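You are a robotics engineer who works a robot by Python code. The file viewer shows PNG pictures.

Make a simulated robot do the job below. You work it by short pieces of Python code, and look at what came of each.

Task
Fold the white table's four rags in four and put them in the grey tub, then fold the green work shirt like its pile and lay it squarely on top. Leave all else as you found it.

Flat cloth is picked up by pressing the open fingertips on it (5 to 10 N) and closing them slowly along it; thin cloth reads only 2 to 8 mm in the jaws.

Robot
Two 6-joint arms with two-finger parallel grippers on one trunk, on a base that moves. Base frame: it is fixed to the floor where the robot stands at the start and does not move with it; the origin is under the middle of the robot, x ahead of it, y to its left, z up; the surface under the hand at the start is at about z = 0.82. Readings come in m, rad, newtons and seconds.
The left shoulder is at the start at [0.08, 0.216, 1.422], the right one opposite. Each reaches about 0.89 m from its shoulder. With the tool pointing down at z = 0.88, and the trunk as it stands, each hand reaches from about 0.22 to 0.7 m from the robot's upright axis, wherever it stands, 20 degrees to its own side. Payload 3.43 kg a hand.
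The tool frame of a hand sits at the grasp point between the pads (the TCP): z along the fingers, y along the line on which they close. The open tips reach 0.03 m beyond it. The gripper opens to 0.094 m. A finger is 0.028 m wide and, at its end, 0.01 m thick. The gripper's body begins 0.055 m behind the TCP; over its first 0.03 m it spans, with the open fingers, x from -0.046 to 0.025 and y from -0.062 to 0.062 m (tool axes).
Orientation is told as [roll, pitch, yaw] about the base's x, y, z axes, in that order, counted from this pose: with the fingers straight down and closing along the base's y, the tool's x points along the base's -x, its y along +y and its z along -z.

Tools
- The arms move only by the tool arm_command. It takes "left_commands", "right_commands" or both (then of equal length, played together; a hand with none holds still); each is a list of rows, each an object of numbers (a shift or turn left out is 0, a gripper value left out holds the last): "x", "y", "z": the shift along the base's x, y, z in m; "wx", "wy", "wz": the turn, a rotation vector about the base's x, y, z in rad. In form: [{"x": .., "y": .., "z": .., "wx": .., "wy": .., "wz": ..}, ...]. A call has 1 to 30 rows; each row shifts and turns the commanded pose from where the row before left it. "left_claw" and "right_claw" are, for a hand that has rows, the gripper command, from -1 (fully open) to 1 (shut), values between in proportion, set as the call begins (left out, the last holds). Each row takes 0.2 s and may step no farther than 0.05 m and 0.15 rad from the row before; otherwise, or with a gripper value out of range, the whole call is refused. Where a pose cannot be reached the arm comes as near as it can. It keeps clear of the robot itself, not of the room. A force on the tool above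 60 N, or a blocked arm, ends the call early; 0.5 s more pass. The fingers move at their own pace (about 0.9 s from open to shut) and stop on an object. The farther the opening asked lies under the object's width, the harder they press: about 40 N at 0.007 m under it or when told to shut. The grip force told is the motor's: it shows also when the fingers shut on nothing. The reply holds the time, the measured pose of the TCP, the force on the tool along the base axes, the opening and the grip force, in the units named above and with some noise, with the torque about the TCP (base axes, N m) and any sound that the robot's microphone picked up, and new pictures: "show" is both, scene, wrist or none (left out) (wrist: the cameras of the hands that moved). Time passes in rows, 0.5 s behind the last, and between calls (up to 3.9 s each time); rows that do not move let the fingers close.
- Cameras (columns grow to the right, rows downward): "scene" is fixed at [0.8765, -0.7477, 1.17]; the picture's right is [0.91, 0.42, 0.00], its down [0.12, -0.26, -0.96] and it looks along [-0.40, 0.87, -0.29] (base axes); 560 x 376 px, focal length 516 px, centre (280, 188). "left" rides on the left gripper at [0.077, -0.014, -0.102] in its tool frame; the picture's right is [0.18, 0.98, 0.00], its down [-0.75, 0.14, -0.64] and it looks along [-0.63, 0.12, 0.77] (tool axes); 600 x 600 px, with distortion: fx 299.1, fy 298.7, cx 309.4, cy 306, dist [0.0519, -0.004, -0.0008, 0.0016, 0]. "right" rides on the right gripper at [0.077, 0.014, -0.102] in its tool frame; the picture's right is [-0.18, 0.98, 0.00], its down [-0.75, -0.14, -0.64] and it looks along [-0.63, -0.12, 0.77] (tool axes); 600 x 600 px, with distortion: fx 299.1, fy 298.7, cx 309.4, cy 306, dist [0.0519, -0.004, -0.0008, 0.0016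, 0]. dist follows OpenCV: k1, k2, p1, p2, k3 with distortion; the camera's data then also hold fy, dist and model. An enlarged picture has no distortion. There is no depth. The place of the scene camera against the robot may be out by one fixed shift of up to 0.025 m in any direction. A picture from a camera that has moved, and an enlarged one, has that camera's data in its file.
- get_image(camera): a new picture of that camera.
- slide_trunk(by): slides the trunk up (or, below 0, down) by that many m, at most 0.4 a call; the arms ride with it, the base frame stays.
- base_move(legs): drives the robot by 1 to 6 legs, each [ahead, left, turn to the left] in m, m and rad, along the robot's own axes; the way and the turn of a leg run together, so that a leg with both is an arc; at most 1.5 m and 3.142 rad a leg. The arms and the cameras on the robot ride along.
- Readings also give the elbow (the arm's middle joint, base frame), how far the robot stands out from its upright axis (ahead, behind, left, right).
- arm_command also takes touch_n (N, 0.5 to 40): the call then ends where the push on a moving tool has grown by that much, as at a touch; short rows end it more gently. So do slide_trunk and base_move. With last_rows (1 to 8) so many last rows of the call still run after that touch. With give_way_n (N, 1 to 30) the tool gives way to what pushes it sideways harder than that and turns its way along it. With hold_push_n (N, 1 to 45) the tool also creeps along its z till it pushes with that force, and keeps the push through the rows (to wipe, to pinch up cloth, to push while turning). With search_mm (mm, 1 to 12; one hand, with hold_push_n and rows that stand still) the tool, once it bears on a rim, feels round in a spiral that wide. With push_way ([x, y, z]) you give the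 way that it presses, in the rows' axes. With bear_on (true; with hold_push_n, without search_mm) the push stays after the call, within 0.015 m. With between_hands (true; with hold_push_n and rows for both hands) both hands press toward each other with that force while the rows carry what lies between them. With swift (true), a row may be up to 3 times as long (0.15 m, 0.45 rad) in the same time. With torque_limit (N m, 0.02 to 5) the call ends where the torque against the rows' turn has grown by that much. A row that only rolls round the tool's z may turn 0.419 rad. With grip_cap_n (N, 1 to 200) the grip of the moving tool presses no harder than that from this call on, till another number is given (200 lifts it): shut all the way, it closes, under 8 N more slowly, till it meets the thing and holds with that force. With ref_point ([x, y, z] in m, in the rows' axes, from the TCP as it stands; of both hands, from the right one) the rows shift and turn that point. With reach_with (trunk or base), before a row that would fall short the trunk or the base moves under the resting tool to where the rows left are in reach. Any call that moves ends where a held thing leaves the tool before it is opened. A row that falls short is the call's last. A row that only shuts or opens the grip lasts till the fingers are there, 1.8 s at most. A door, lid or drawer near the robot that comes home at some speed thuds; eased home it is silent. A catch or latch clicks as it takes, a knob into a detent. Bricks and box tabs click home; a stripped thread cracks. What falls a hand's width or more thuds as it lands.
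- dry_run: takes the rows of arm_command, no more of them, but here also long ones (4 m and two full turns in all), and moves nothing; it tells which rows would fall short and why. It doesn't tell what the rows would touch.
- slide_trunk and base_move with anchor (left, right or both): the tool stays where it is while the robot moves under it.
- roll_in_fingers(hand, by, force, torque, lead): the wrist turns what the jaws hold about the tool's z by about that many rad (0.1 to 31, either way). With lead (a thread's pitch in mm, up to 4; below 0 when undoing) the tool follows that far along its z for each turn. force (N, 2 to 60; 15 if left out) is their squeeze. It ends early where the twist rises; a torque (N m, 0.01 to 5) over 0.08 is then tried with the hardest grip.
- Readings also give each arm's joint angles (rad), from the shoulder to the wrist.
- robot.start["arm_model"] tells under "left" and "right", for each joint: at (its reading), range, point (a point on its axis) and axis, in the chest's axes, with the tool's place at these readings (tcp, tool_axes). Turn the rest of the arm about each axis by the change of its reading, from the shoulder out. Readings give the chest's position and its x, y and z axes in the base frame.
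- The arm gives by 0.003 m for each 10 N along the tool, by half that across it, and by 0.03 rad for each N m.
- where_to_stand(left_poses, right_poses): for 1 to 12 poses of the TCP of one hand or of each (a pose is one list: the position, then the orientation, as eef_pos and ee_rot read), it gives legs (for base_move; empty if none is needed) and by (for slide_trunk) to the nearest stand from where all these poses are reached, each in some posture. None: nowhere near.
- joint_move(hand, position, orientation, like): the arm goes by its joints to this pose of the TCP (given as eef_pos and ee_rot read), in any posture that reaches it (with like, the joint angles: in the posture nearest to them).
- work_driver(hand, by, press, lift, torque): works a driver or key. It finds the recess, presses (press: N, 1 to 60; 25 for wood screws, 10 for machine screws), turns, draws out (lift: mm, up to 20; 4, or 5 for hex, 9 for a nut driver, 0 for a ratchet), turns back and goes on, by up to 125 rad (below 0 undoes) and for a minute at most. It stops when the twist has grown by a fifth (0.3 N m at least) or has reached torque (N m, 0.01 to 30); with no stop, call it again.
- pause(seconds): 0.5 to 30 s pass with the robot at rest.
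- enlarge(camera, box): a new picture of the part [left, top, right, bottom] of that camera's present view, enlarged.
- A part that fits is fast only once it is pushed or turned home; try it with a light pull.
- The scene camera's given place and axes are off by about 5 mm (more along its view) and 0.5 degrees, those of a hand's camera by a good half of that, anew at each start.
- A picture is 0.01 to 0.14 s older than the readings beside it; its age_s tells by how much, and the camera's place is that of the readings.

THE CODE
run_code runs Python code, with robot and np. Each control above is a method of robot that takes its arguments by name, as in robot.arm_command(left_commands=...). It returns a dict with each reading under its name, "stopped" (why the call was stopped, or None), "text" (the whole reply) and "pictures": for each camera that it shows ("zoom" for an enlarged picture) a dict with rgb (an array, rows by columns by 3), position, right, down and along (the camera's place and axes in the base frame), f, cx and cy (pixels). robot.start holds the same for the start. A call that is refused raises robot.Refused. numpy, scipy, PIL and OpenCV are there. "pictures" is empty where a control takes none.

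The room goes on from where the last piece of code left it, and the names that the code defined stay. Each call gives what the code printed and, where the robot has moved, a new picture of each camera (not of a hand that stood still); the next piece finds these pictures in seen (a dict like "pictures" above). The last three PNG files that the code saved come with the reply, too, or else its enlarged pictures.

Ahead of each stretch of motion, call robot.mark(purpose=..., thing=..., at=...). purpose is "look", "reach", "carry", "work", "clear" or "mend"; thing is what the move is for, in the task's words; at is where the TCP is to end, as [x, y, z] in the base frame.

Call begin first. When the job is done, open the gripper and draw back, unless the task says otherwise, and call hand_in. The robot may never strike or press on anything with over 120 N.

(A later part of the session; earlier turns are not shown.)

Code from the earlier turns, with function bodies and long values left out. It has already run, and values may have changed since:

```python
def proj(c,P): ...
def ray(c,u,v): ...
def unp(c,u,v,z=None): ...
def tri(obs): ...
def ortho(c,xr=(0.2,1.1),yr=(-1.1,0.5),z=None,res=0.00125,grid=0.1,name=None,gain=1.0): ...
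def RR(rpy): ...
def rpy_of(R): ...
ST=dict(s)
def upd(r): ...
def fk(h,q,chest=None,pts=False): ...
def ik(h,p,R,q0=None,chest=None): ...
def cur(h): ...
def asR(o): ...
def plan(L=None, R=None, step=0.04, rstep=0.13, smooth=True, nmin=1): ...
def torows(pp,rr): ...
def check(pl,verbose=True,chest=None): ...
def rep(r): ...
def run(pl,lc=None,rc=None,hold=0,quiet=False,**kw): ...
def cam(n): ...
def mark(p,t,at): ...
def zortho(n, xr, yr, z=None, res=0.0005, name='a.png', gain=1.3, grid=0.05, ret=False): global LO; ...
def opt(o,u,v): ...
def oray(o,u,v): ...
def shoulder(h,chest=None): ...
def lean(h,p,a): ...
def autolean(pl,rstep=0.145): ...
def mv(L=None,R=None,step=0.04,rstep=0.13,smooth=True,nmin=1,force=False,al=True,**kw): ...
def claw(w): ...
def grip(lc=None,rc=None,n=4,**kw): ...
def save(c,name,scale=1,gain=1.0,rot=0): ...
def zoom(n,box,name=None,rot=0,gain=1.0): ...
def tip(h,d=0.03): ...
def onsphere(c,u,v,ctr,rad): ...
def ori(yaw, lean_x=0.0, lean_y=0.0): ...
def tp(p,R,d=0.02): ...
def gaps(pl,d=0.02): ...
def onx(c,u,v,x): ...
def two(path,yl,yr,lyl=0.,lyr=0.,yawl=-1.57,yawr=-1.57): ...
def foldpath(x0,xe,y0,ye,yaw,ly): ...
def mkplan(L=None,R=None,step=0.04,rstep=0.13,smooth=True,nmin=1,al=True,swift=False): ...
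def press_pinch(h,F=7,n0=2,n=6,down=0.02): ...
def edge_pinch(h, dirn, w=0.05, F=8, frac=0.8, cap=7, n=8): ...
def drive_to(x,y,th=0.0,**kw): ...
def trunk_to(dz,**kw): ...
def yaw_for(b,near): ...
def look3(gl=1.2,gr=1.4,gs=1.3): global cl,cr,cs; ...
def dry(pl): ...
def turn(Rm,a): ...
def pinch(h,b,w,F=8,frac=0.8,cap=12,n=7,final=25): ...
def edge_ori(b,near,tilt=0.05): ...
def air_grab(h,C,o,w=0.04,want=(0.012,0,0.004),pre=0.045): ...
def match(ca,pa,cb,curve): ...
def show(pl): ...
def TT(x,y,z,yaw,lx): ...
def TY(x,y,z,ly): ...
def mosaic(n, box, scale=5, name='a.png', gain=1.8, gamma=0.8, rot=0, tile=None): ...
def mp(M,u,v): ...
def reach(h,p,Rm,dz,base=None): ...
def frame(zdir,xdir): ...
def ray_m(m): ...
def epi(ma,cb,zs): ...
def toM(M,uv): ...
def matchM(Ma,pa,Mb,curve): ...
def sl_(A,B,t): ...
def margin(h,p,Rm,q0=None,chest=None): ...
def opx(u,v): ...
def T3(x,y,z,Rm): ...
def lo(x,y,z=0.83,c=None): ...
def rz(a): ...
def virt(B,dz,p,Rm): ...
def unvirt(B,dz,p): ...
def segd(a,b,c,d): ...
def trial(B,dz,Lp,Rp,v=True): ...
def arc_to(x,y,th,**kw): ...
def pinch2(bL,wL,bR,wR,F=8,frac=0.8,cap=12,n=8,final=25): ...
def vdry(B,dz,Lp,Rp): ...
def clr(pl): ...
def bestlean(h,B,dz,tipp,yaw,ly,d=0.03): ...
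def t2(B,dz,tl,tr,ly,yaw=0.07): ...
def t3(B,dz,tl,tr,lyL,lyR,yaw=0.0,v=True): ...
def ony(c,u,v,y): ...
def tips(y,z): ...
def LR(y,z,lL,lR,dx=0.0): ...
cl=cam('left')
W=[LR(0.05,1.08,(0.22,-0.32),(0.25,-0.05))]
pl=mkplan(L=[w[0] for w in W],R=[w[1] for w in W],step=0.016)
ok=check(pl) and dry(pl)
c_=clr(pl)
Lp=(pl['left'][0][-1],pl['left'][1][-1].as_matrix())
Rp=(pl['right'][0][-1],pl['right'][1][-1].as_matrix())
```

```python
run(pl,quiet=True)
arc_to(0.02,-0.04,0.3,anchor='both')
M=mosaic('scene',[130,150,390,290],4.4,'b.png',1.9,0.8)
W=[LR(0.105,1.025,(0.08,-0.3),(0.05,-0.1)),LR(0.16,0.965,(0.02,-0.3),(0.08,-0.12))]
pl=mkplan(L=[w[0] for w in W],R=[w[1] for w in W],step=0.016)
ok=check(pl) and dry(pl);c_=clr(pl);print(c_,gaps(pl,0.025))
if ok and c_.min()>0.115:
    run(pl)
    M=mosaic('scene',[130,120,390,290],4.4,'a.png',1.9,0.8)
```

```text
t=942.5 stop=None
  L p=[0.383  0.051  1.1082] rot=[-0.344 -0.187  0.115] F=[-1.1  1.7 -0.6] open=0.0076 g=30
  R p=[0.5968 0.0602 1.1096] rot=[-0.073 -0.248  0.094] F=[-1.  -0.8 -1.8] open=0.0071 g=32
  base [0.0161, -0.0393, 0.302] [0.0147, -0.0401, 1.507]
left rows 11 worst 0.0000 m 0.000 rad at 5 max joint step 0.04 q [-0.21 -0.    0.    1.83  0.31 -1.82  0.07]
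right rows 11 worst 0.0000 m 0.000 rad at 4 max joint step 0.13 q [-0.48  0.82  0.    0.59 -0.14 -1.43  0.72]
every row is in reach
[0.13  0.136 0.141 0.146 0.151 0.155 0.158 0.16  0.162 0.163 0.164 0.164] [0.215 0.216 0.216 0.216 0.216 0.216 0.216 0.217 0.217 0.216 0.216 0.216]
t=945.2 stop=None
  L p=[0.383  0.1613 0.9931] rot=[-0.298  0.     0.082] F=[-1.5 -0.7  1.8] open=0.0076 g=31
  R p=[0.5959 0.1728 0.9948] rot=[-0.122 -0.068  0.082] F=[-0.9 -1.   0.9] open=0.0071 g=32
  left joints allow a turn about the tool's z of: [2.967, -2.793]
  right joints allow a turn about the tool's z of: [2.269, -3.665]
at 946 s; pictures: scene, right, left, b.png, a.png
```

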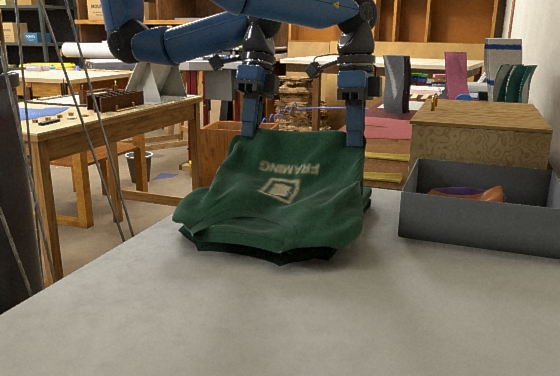

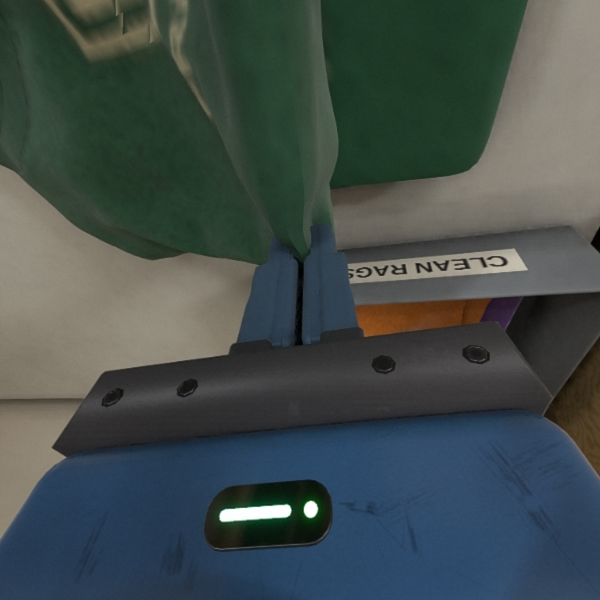

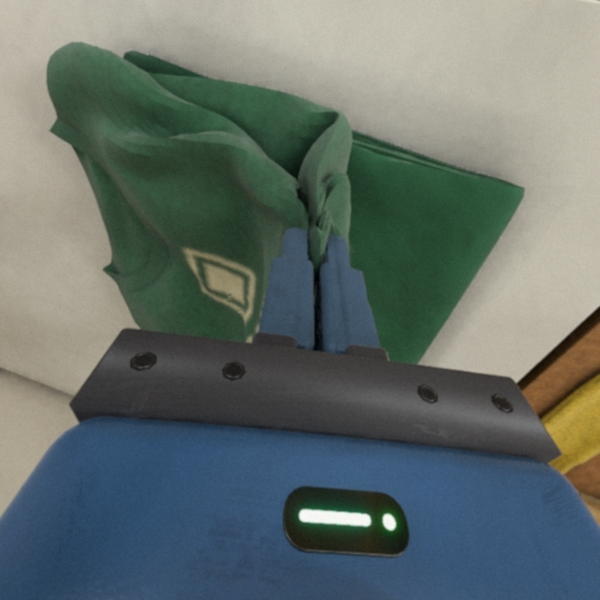

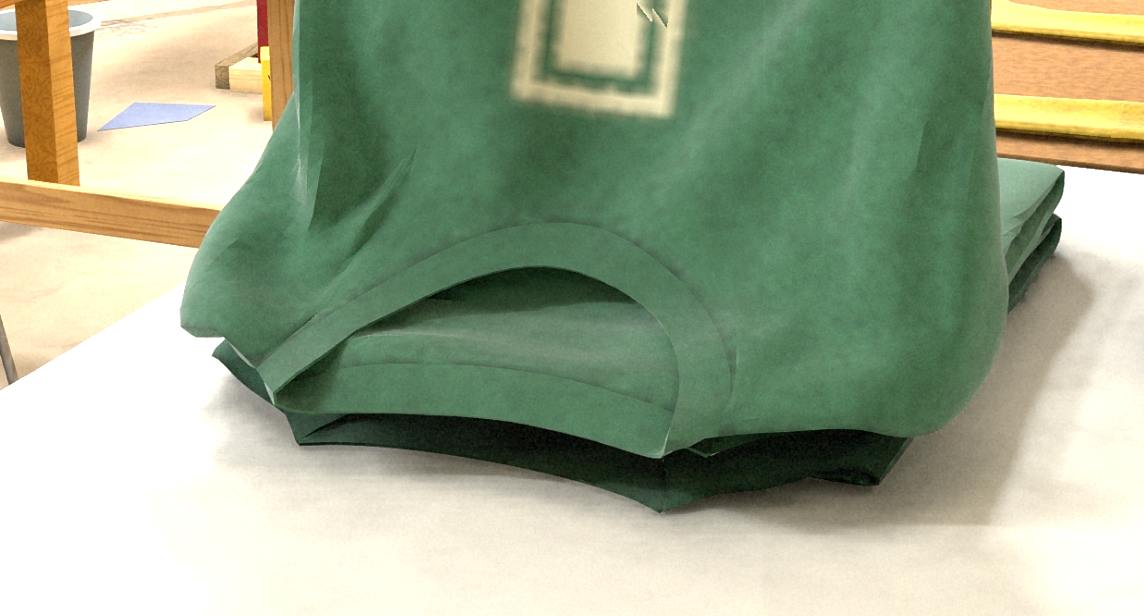

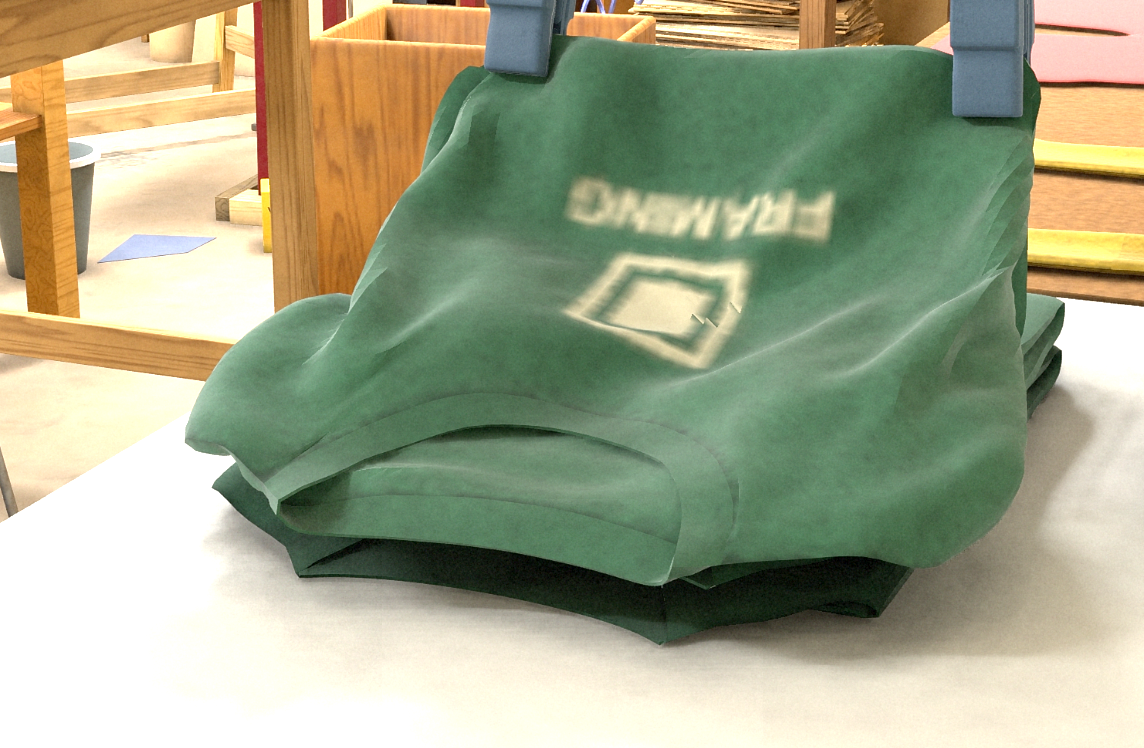

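```python
cl=cam('left');cr=cam('right');cs=cam('scene')
print('near fold',[unp(cl,523,189,z).round(3) for z in(0.845,0.855)],'far fold',[unp(cr,476,166,z).round(3) for z in(0.845,0.855)])
print('near neck',tri([(cl,51,130),mp(M,277,510)]),'far neck',tri([(cl,104,270),mp(M,665,582)]))
print('near sh',tri([(cl,75,43),mp(M,187,440)]))
zortho('left',(0.28,0.68),(-0.16,0.32),0.862,0.0006,'a.png',1.9,0.02)
zortho('right',(0.50,0.74),(-0.12,0.32),0.855,0.0005,'b.png',2.2,0.02)
```

```text
near fold [array([0.343, 0.26 , 0.845]), array([0.341, 0.256, 0.855])] far fold [array([0.608, 0.279, 0.845]), array([0.604, 0.276, 0.855])]
near neck (array([ 0.42871466, -0.11597259,  0.85888727]), [0.002614822467015012, 0.002614822467015085]) far neck (array([ 0.57812088, -0.10300108,  0.85256479]), [0.0014344965267597265, 0.0014344965267598007])
near sh (array([ 0.35747657, -0.07155728,  0.85979829]), [0.002258635321485882, 0.0022586353214858663])
at 946 s; pictures: a.png, b.png
```

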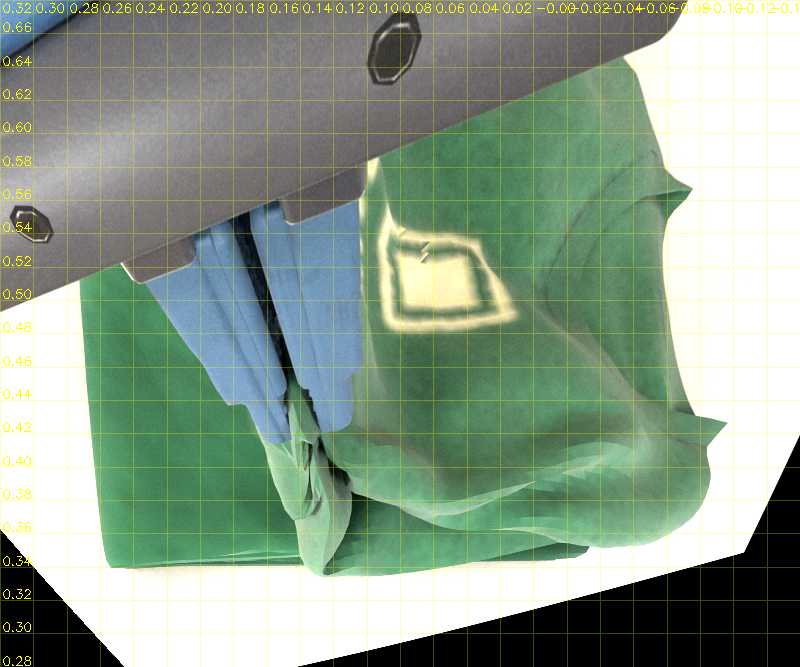

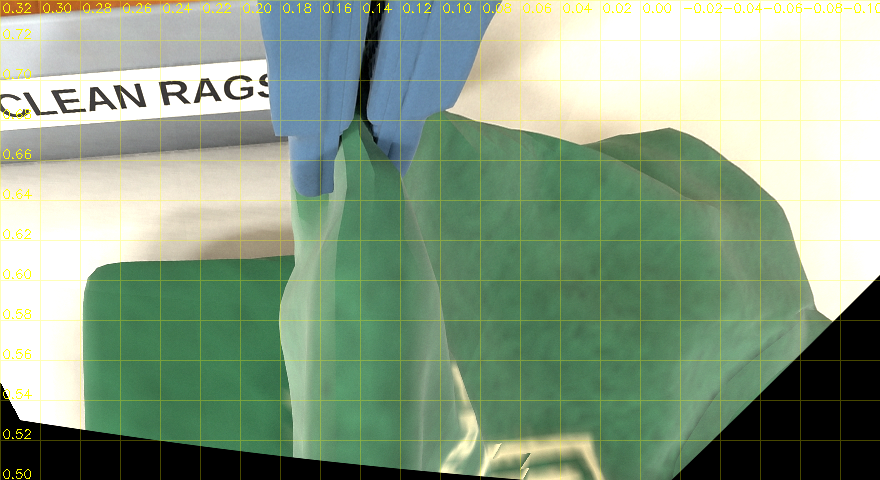

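```python
trunk_to(0.015)
bx,by,bt=ST['robot x, y, heading']
arc_to(bx-0.003,by+0.052,bt)
print(tip('left'),tip('right'))
M=mosaic('scene',[130,120,390,290],4.4,'c.png',1.9,0.8)
zortho('left',(0.28,0.68),(-0.16,0.32),0.868,0.0006,'a.png',1.9,0.02)
zortho('right',(0.50,0.74),(-0.12,0.32),0.862,0.0005,'b.png',2.2,0.02)
```

```text
t=947.2 stop=None
  L p=[0.3827 0.1605 0.9244] rot=[-0.3    0.007  0.08 ] F=[-2.1 -0.7  0.8] open=0.0076 g=31
  R p=[0.5962 0.1725 0.9256] rot=[-0.127 -0.07   0.082] F=[-0.4 -1.1  0.6] open=0.0071 g=32
t=948.8 stop=None
  L p=[0.3793 0.217  0.9228] rot=[-0.304  0.007  0.08 ] F=[-2.  -1.   0.5] open=0.0076 g=31
  R p=[0.5925 0.2288 0.924 ] rot=[-0.131 -0.07   0.084] F=[0.1 0.3 0.4] open=0.0071 g=32
  base [0.0107, 0.0109, 0.303] [0.0111, 0.0185, 1.4364]
[0.37981792 0.20803253 0.8941763 ] [0.59490176 0.22506959 0.89432989]
at 950 s; pictures: scene, right, left, c.png, a.png, b.png
```

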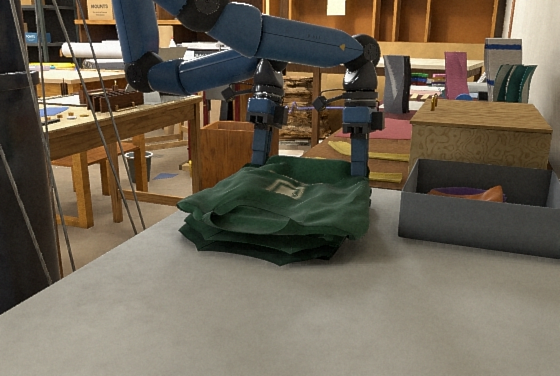

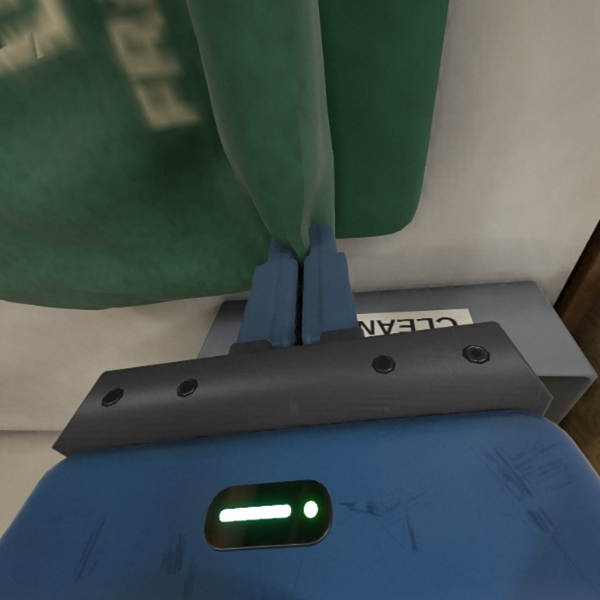

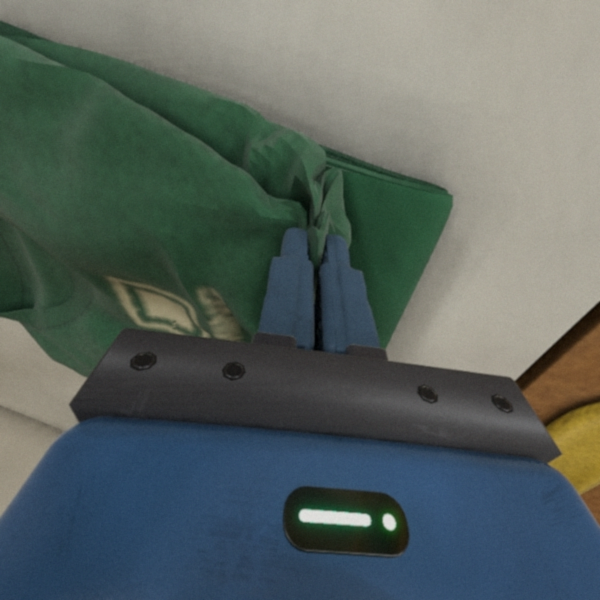

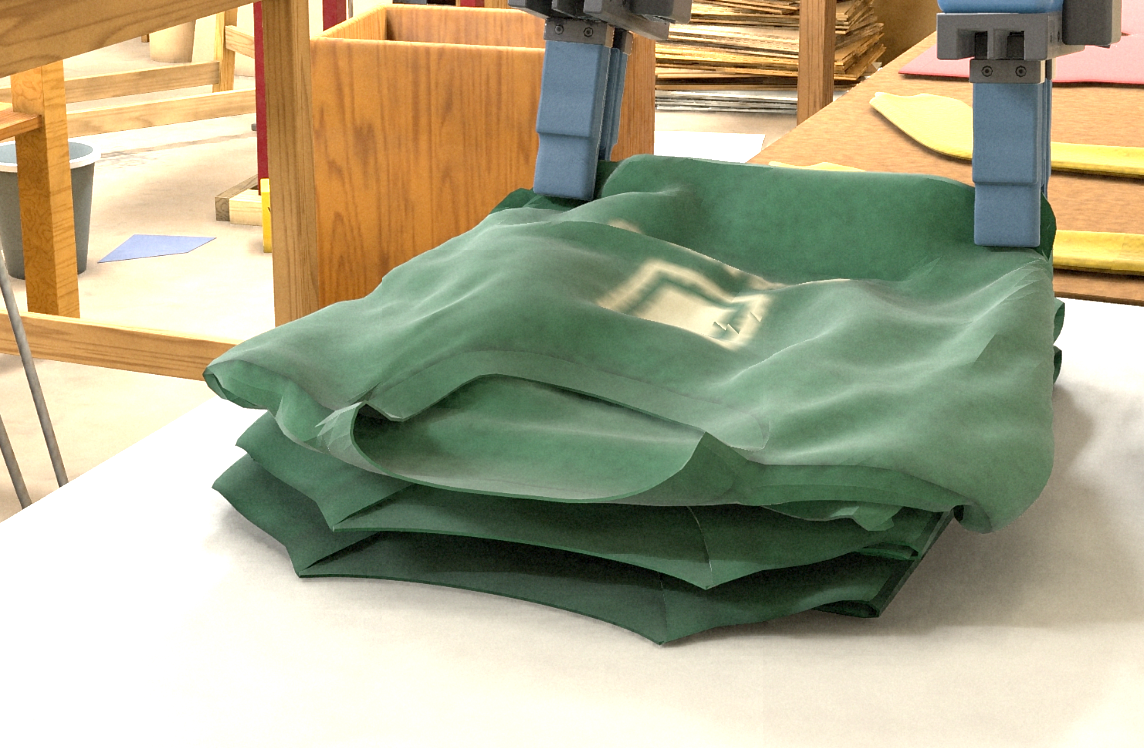

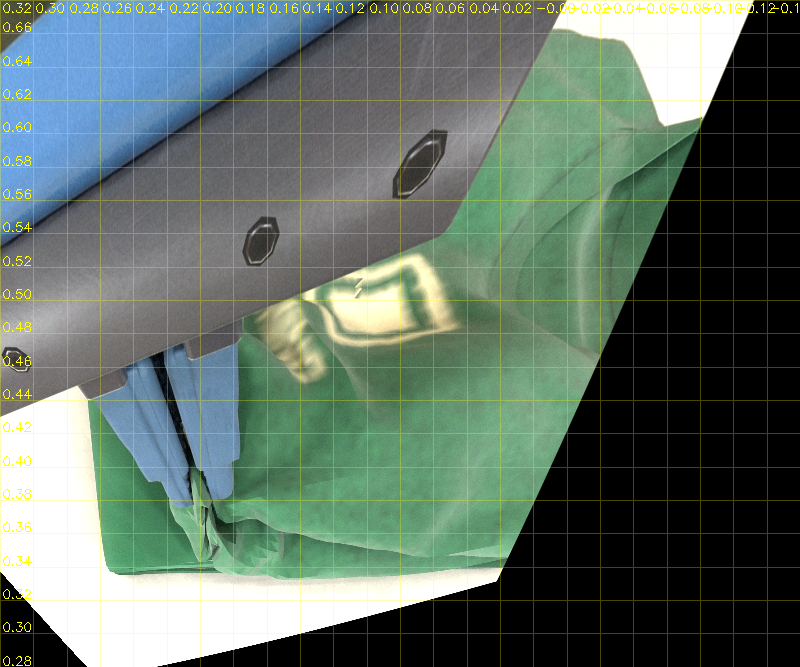

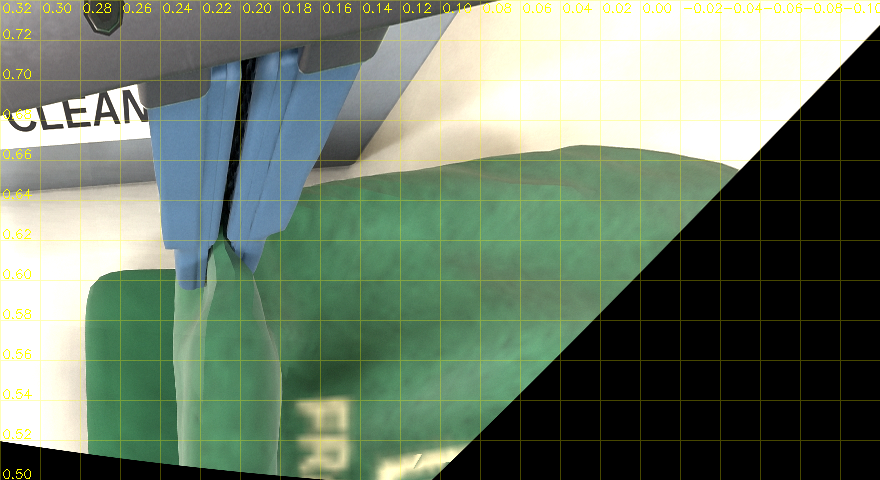

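```python
pl=mkplan(L=[T3(0.380,0.203,0.878,ori(0.08,0.05,-0.42))],R=[T3(0.595,0.22,0.878,ori(0.08,0.2,-0.3))],step=0.006,rstep=0.05)
ok=check(pl) and dry(pl);c_=clr(pl);print(c_,gaps(pl,0.025))
if ok and c_.min()>0.115:
    run(pl)
    M=mosaic('scene',[165,145,385,275],5.2,'c.png',1.9,0.8)
```

```text
left rows 5 worst 0.0000 m 0.000 rad at 5 max joint step 0.02 q [-0.15 -0.02  0.    1.77  0.43 -1.75  0.01]
right rows 5 worst 0.0005 m 0.003 rad at 5 max joint step 0.21 q [-0.55  0.95  0.    0.22 -0.37 -1.25  0.91]
every row is in reach
[0.163 0.161 0.16  0.159 0.152 0.152] [0.215 0.215 0.215 0.215 0.216 0.216]
t=951.1 stop=None
  L p=[0.3787 0.2132 0.908 ] rot=[-0.417 -0.017  0.082] F=[-2.1 -0.8  5.2] open=0.0076 g=31
  R p=[0.5885 0.226  0.9074] rot=[-0.29  -0.206  0.103] F=[-0.6  0.6  1.1] open=0.0071 g=32
  left joints allow a turn about the tool's z of: [2.967, -2.967]
  right joints allow a turn about the tool's z of: [2.094, -3.84]
at 951 s; pictures: scene, right, left, c.png
```

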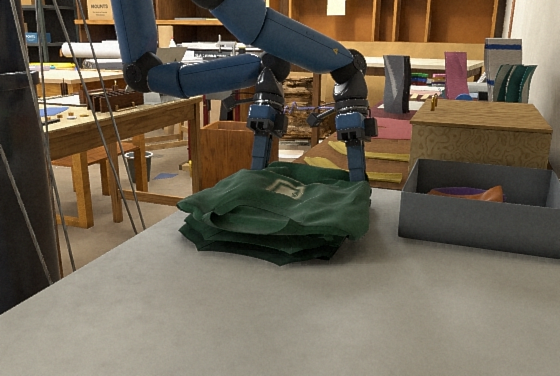

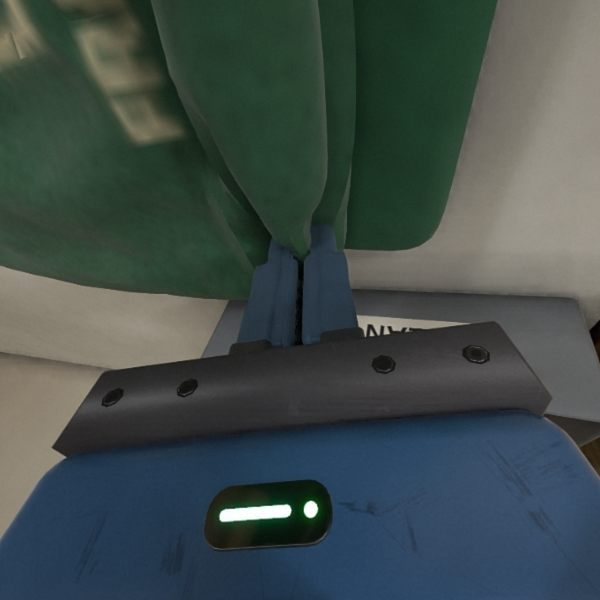

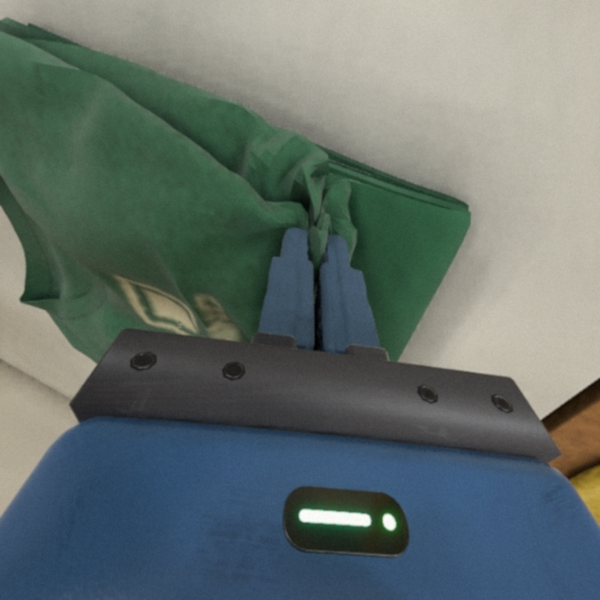

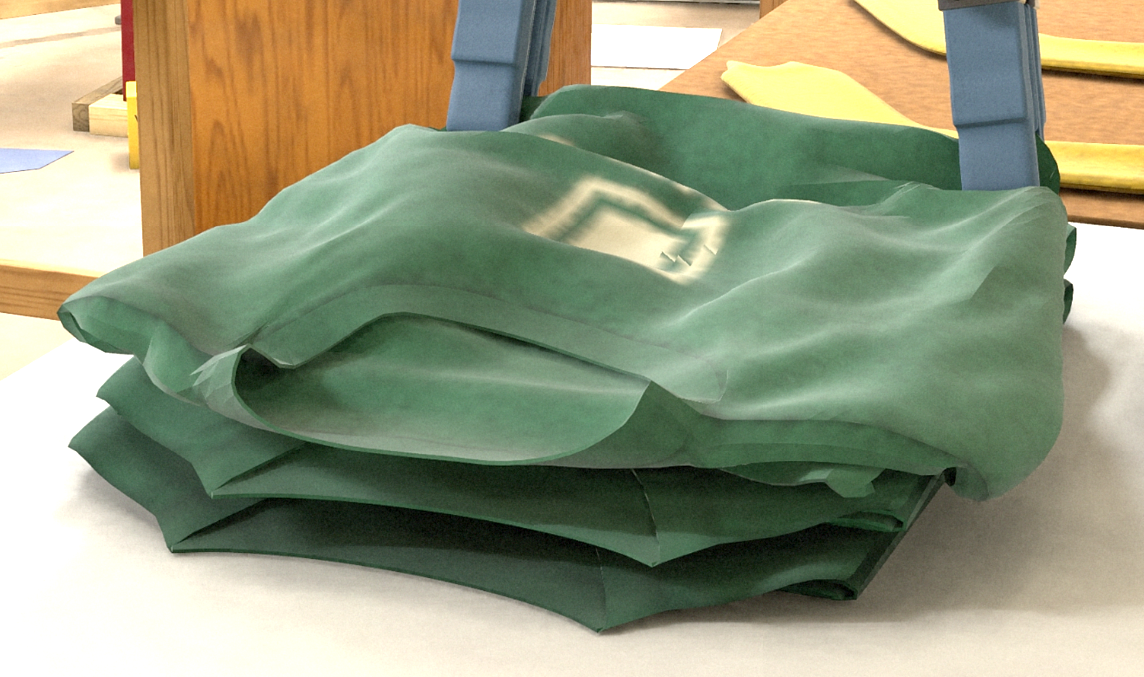

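```python
mark('clear','green work shirt',[0.56,0.17,1.02])
grip(lc=claw(0.04),rc=claw(0.04),n=4)
pl=mkplan(L=[T3(0.379,0.218,0.888,ori(0.08,0.05,-0.35)),T3(0.378,0.25,0.90,ori(0.08,0.05,-0.25)),T3(0.378,0.255,0.94,ori(0.08,0.1,-0.15)),T3(0.385,0.18,1.01,ori(0.08,0.15,0.0))],
          R=[T3(0.594,0.235,0.888,ori(0.08,0.2,-0.15)),T3(0.592,0.267,0.90,ori(0.08,0.2,0.0)),T3(0.592,0.272,0.94,ori(0.08,0.2,0.05)),T3(0.60,0.14,1.01,ori(0.08,0.1,0.05))],step=0.02,rstep=0.08)
ok=check(pl) and dry(pl);c_=clr(pl);print(c_)
if ok and c_.min()>0.115:
    run(pl)
    M=mosaic('scene',[165,145,385,275],5.2,'c.png',1.9,0.8)
    zortho('left',(0.28,0.70),(-0.14,0.32),0.872,0.0006,'a.png',1.9,0.02)
    zortho('right',(0.50,0.74),(-0.14,0.32),0.865,0.0005,'b.png',2.2,0.02)
```

```text
t=952.9 stop=None
  L p=[0.3788 0.2125 0.9081] rot=[-0.417 -0.016  0.082] F=[-2.9 -0.7  0.4] open=0.0395 g=0
  R p=[0.5894 0.2251 0.9071] rot=[-0.288 -0.204  0.103] F=[-0.3  0.6 -0.3] open=0.0400 g=0
  left joints allow a turn about the tool's z of: [2.967, -2.967]
  right joints allow a turn about the tool's z of: [2.094, -3.84]
left rows 13 worst 0.0000 m 0.000 rad at 8 max joint step 0.08 q [-0.49 -0.01  0.    2.23 -0.03 -1.96  0.26]
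right rows 13 worst 0.0000 m 0.000 rad at 11 max joint step 0.28 q [-0.31  0.53  0.    1.48 -0.02 -1.9   0.52]
every row is in reach
[0.152 0.154 0.158 0.161 0.161 0.159 0.159 0.159 0.164 0.165 0.17  0.172
 0.177 0.178]
t=956.7 stop=None
  L p=[0.3798 0.1781 1.0373] rot=[-0.044 -0.264  0.089] F=[-2.7  0.3 -0.5] open=0.0396 g=0
  R p=[0.5965 0.1382 1.0394] rot=[ 0.04  -0.105  0.073] F=[ 0.4 -0.6 -0.2] open=0.0402 g=0
  left joints allow a turn about the tool's z of: [3.142, -2.618]
  right joints allow a turn about the tool's z of: [2.443, -3.491]
at 957 s; pictures: scene, right, left, c.png, a.png, b.png
```

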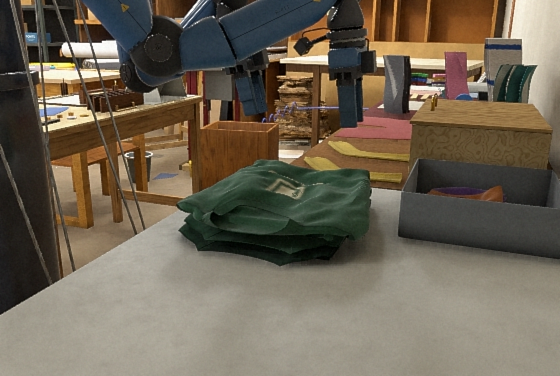

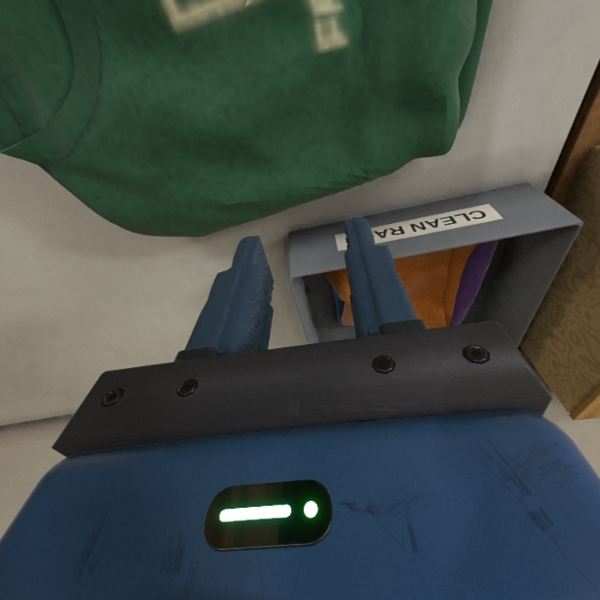

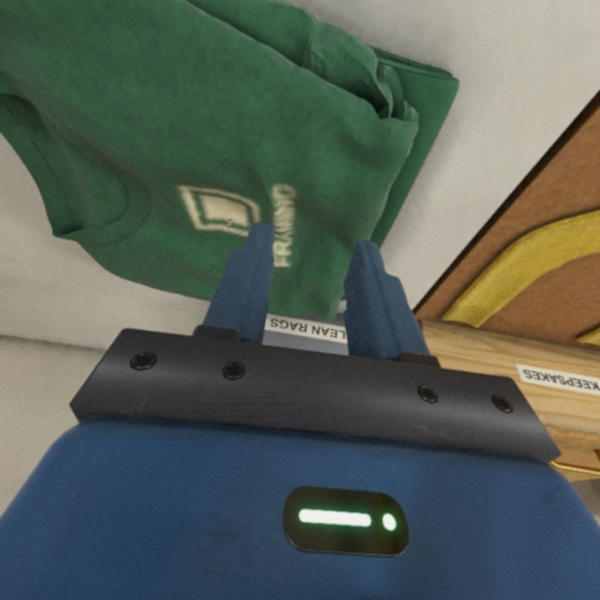

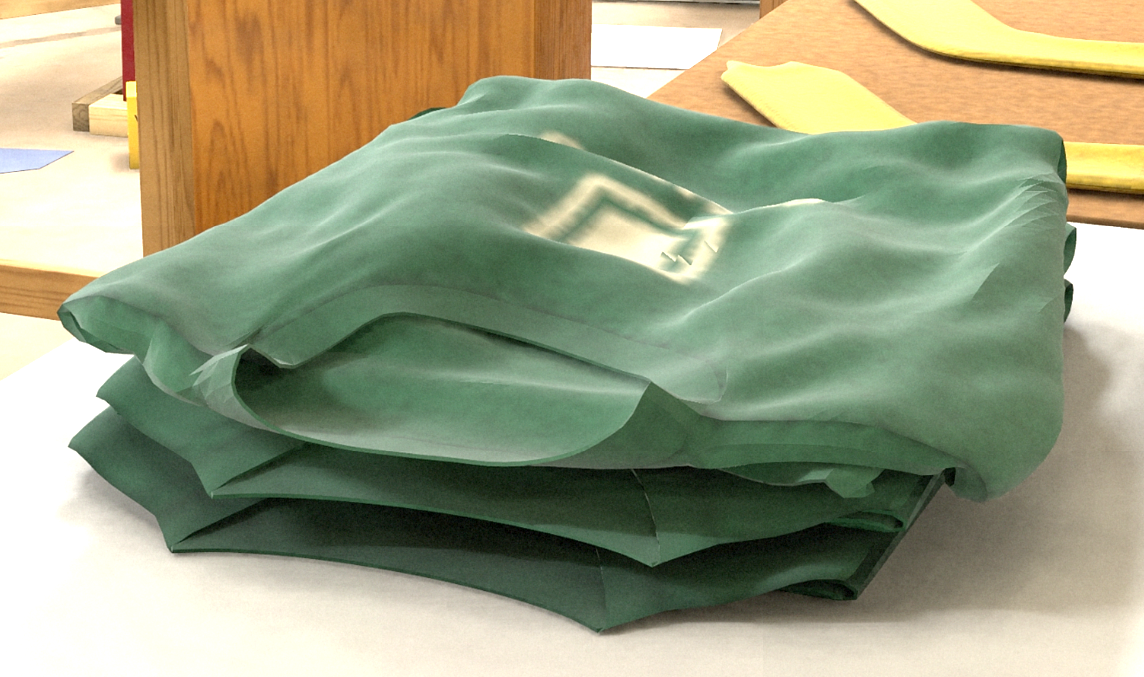

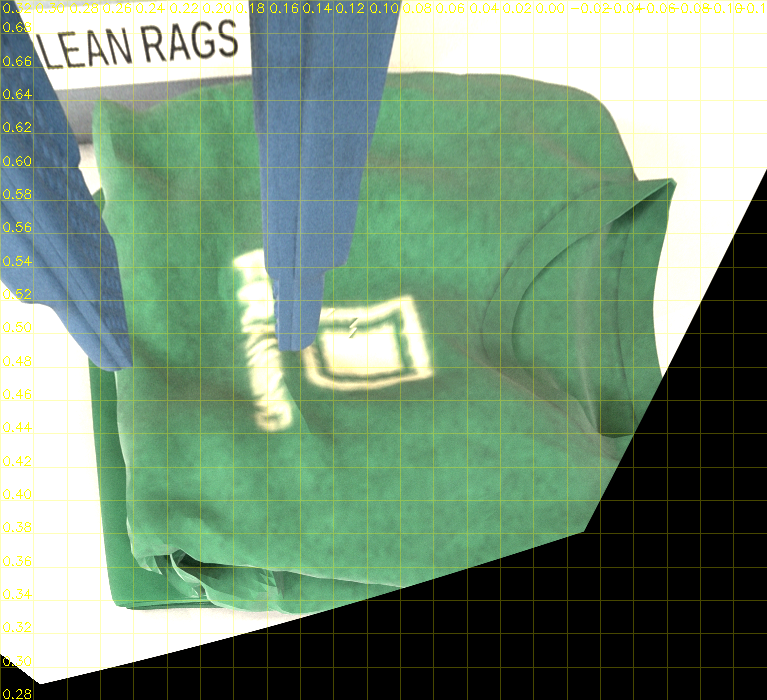

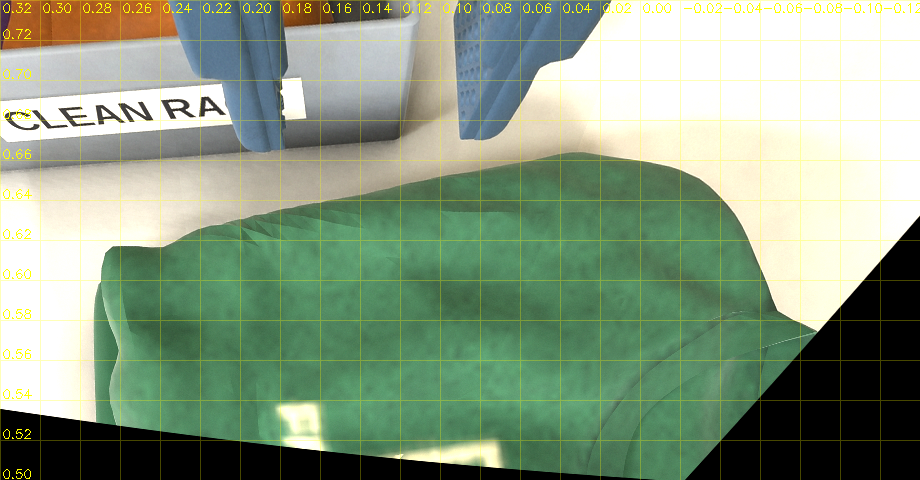

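```python
ML=mosaic('left',[0,0,480,330],2.4,'a.png',1.9,0.8)
MR=mosaic('right',[0,0,500,250],2.4,'b.png',2.2,0.8)
```

```text
at 957 s; pictures: a.png, b.png
```

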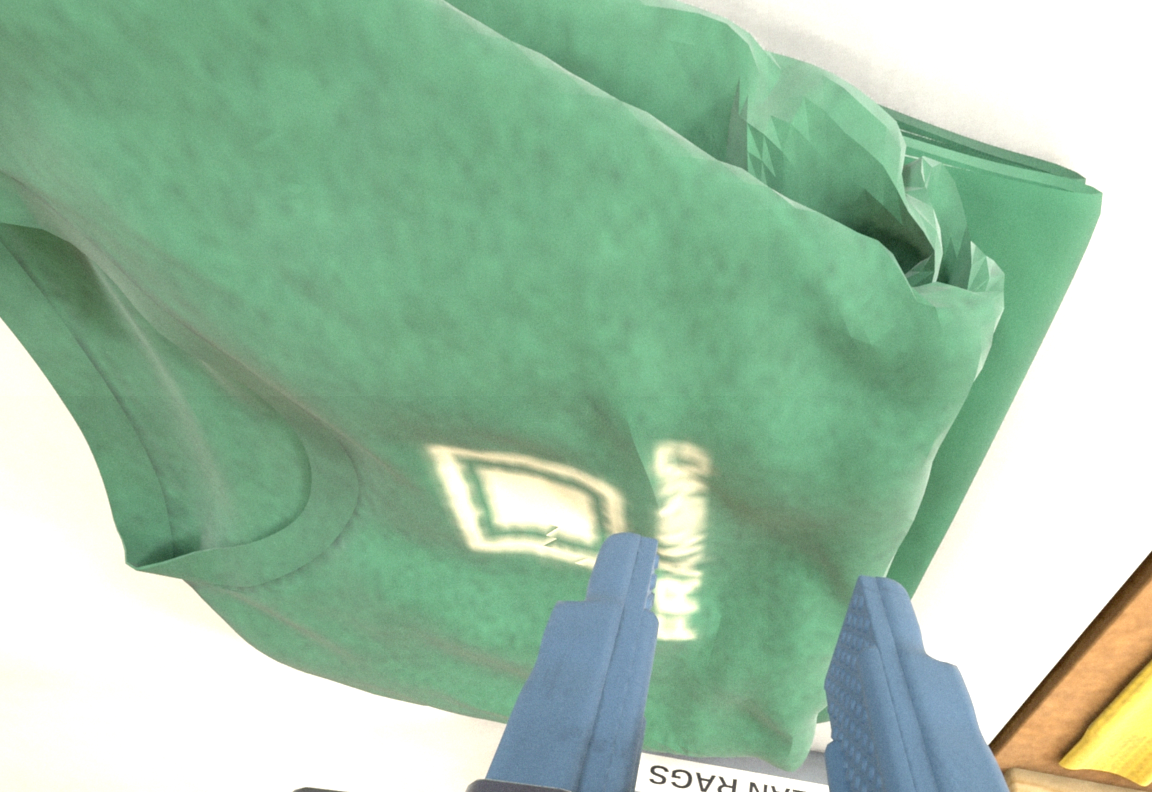

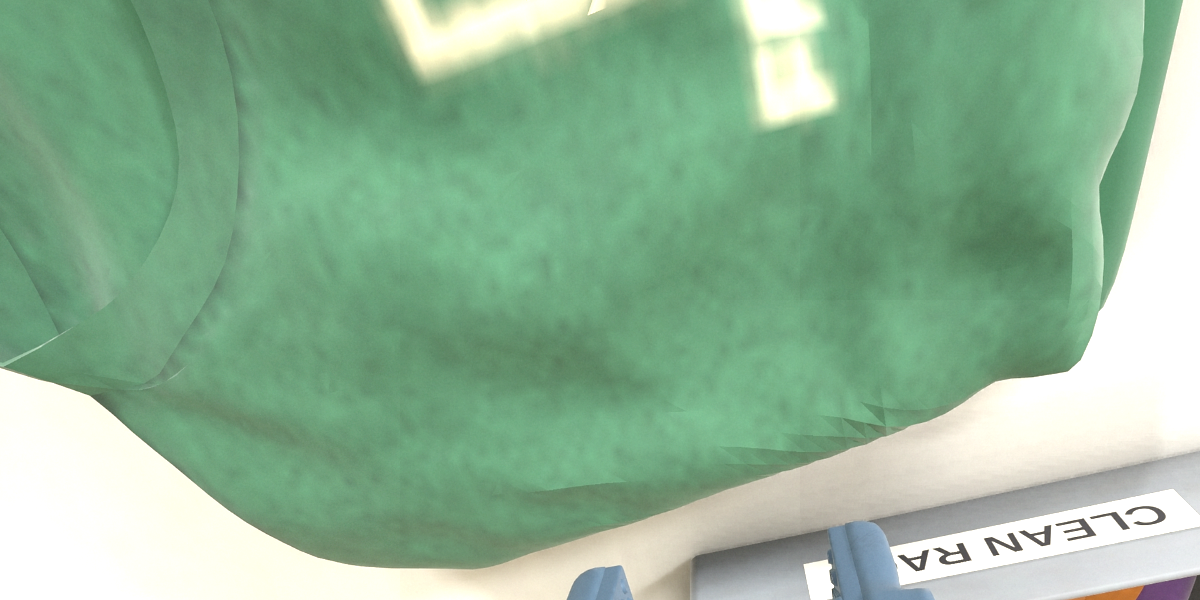

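```python
def T(*o):
    p,e=tri(list(o));return p.round(3),np.round(e,4)
print('far neck',T(mp(ML,130,566),mp(M,650,382),mp(MR,0,366)))
print('print far-low',T(mp(ML,470,548),mp(M,680,285),mp(MR,428,83)))
print('print near-low',T(mp(ML,427,446),mp(M,520,232)))
print('G',T(mp(ML,660,445),mp(M,550,135)))
print('far fold corner',T(mp(ML,800,765),mp(M,1062,140),mp(MR,1080,365)))
print('near fold corner',T(mp(ML,950,290),mp(M,480,82)))
print('neckline',T(mp(ML,358,490),mp(M,560,315),mp(MR,236,60)))
print('F',T(mp(ML,665,638),mp(MR,762,128)))
print('pile near fold',T(mp(ML,1102,196),(cs,254.5,177)))
for nm,p in [('near neck',(245,347)),('near sh',(60,312)),('collar mid',(470,462)),('far sh low',(985,498)),('far side',(1060,420)),('hump',(440,160))]:
    print(nm,[unp(*mp(M,*p),z).round(3).tolist() for z in (0.85,0.87,0.89)])
```

```text
far neck (array([ 0.57 , -0.064,  0.892]), array([0.0032, 0.0059, 0.003 ]))
print far-low (array([0.523, 0.076, 0.874]), array([0.002 , 0.0036, 0.0019]))
print near-low (array([0.466, 0.068, 0.888]), array([0.0025, 0.0025]))
G (array([0.434, 0.151, 0.898]), array([0.0056, 0.0056]))
far fold corner (array([0.609, 0.258, 0.89 ]), array([0.0015, 0.0043, 0.0029]))
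near fold corner (array([0.366, 0.221, 0.896]), array([0.0068, 0.0068]))
neckline (array([0.507, 0.03 , 0.874]), array([0.0018, 0.0051, 0.0057]))
F (array([0.537, 0.163, 0.882]), array([0.0029, 0.0029]))
pile near fold (array([0.344, 0.26 , 0.849]), array([0.0012, 0.0012]))
near neck [[0.384, 0.016, 0.85], [0.415, -0.032, 0.87], [0.446, -0.08, 0.89]]
near sh [[0.302, 0.02, 0.85], [0.338, -0.028, 0.87], [0.374, -0.076, 0.89]]
collar mid [[0.507, -0.047, 0.85], [0.53, -0.091, 0.87], [0.553, -0.134, 0.89]]
far sh low [[0.664, -0.007, 0.85], [0.677, -0.053, 0.87], [0.69, -0.099, 0.89]]
far side [[0.667, 0.068, 0.85], [0.68, 0.017, 0.87], [0.693, -0.034, 0.89]]
hump [[0.331, 0.263, 0.85], [0.365, 0.2, 0.87], [0.399, 0.137, 0.89]]
at 957 s; pictures: none, as the robot has not moved
```

```python
mark('reach','green work shirt (far edge)',[0.69,0.035,0.888])
oN=ori(0.12,0.04,0.0)
pl=mkplan(R=[T3(0.675,0.05,0.955,ori(0.1,0.12,0.0)),T3(0.693,0.033,0.90,ori(0.12,0.12,0.0)),T3(0.692,0.033,0.858,ori(0.12,0.15,0.0))],step=0.025)
ok=check(pl) and dry(pl);c_=clr(pl);print(c_)
Bn=tuple(ST['robot x, y, heading'])
for lx in (0.1,0.0,-0.1): print(lx,reach('right',*T3(0.645,0.03,0.858,ori(0.12,lx,0)),0.015))
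```

```text
right rows 10 worst 0.0000 m 0.000 rad at 6 max joint step 0.09 q [-0.08  0.59  0.    0.89 -0.06 -1.34  0.27]
every row is in reach
[0.177 0.194 0.208 0.22  0.229 0.237 0.243 0.249 0.252 0.25  0.248]
0.1 (array([-0.1 ,  0.46,  0.  ,  1.12, -0.04, -1.48,  0.28]), np.float64(0.0), np.float64(0.0))
0.0 (array([-0.08,  0.54,  0.  ,  0.99, -0.  , -1.53,  0.26]), np.float64(0.0), np.float64(0.0))
-0.1 (array([-0.07,  0.63,  0.  ,  0.82,  0.04, -1.55,  0.25]), np.float64(0.0), np.float64(0.0))
at 957 s; pictures: scene
```

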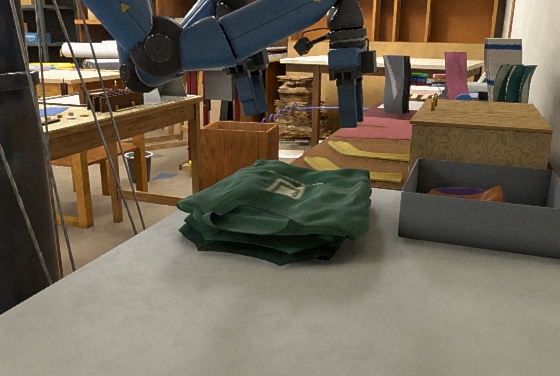

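```python
pl=mkplan(R=[T3(0.675,0.05,0.955,ori(0.1,0.1,0.0)),T3(0.69,0.033,0.90,ori(0.12,0.05,0.0)),T3(0.69,0.033,0.858,ori(0.12,0.03,0.0))],step=0.025)
ok=check(pl) and dry(pl)
if ok:
    run(pl,rc=claw(0.066))
    M=mosaic('scene',[250,160,410,275],6,'c.png',1.9,0.8)
    zortho('right',(0.60,0.72),(-0.08,0.16),0.862,0.00025,'b.png',2.2,0.02)
```

```text
right rows 10 worst 0.0000 m 0.000 rad at 10 max joint step 0.15 q [-0.06  0.7   0.    0.7  -0.01 -1.37  0.25]
every row is in reach
t=959.2 stop=None
  L p=[0.3803 0.1785 1.0368] rot=[-0.045 -0.262  0.089] F=[-3.5 -0.8  0. ] open=0.0396 g=0
  R p=[0.6897 0.0332 0.8881] rot=[-0.005 -0.03   0.126] F=[-0.7 -2.   0.7] open=0.0662 g=0
  right joints allow a turn about the tool's z of: [2.618, -3.142]
at 959 s; pictures: scene, right, c.png, b.png
```

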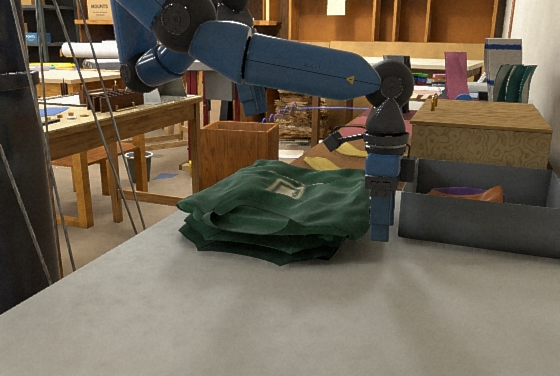

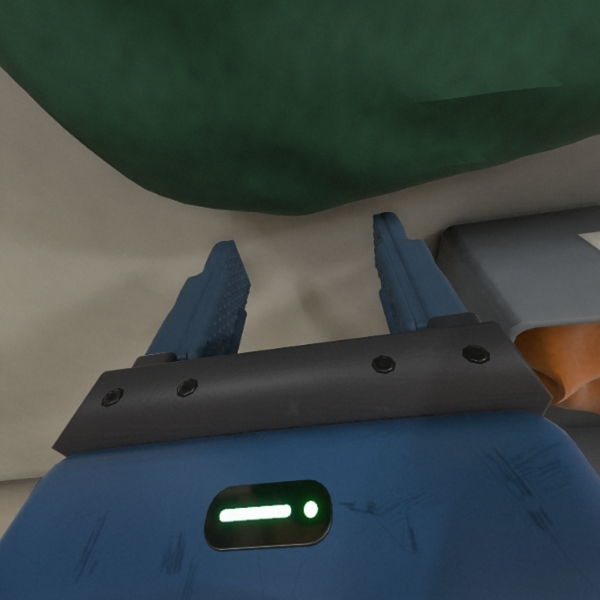

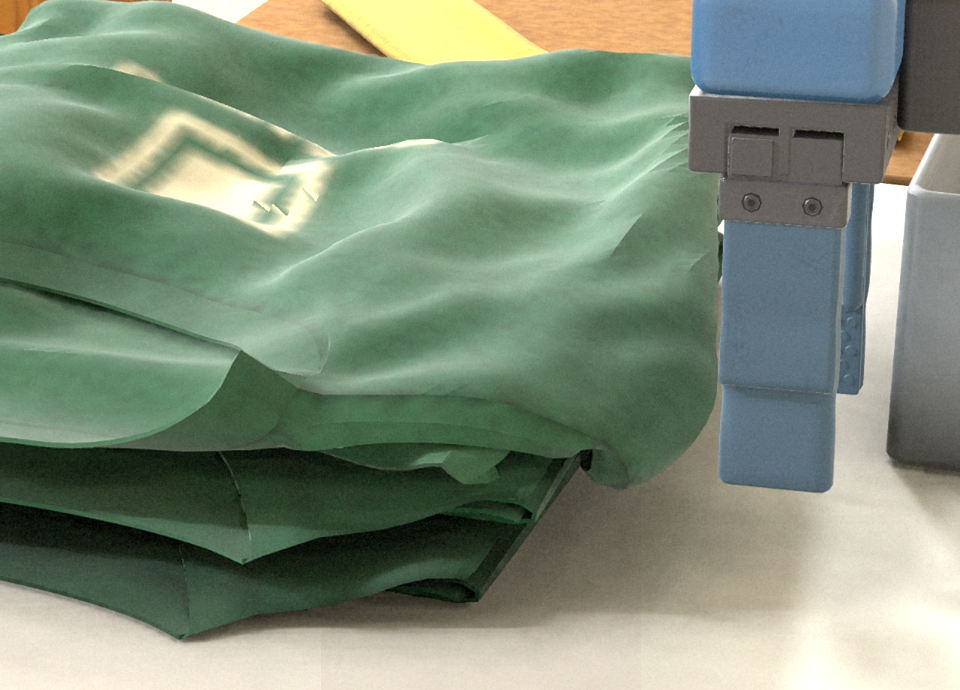

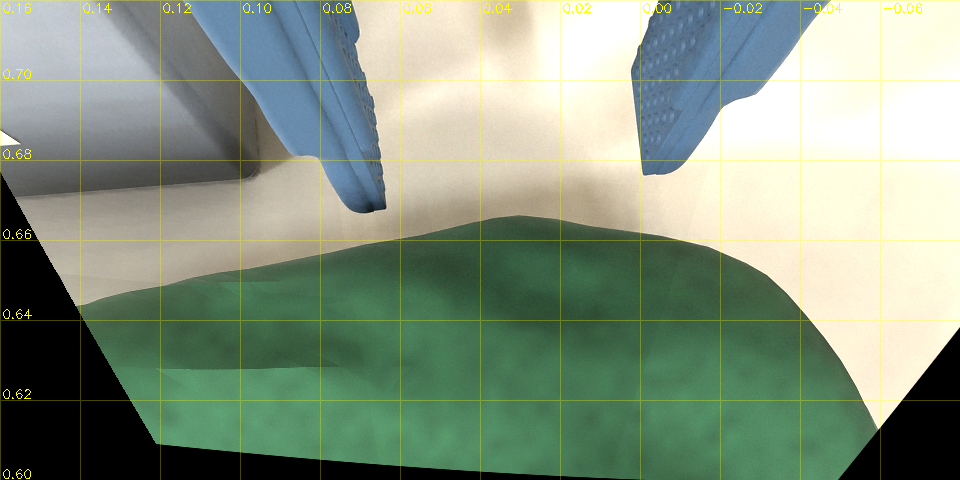

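```python
mark('work','green work shirt (far edge)',[0.644,0.028,0.886])
pl=mkplan(R=[T3(0.665,0.031,0.855,ori(0.12,-0.04,0.0)),T3(0.639,0.028,0.857,ori(0.12,-0.12,0.0))],step=0.008)
ok=check(pl) and dry(pl)
if ok:
    run(pl)
    M=mosaic('scene',[165,145,405,275],4.8,'c.png',1.9,0.8)
    zortho('right',(0.56,0.70),(-0.08,0.16),0.868,0.00025,'b.png',2.2,0.02)
```

```text
right rows 6 worst 0.0000 m 0.000 rad at 2 max joint step 0.04 q [-0.06  0.62  0.    0.84  0.04 -1.57  0.24]
every row is in reach
t=960.8 stop=None
  L p=[0.38   0.1783 1.037 ] rot=[-0.045 -0.262  0.089] F=[-3.7 -0.9  0. ] open=0.0396 g=0
  R p=[0.6424 0.0281 0.8869] rot=[0.018 0.114 0.115] F=[ 2.8 -0.4  0.5] open=0.0662 g=0
  right joints allow a turn about the tool's z of: [2.618, -3.142]
at 961 s; pictures: scene, right, c.png, b.png
```

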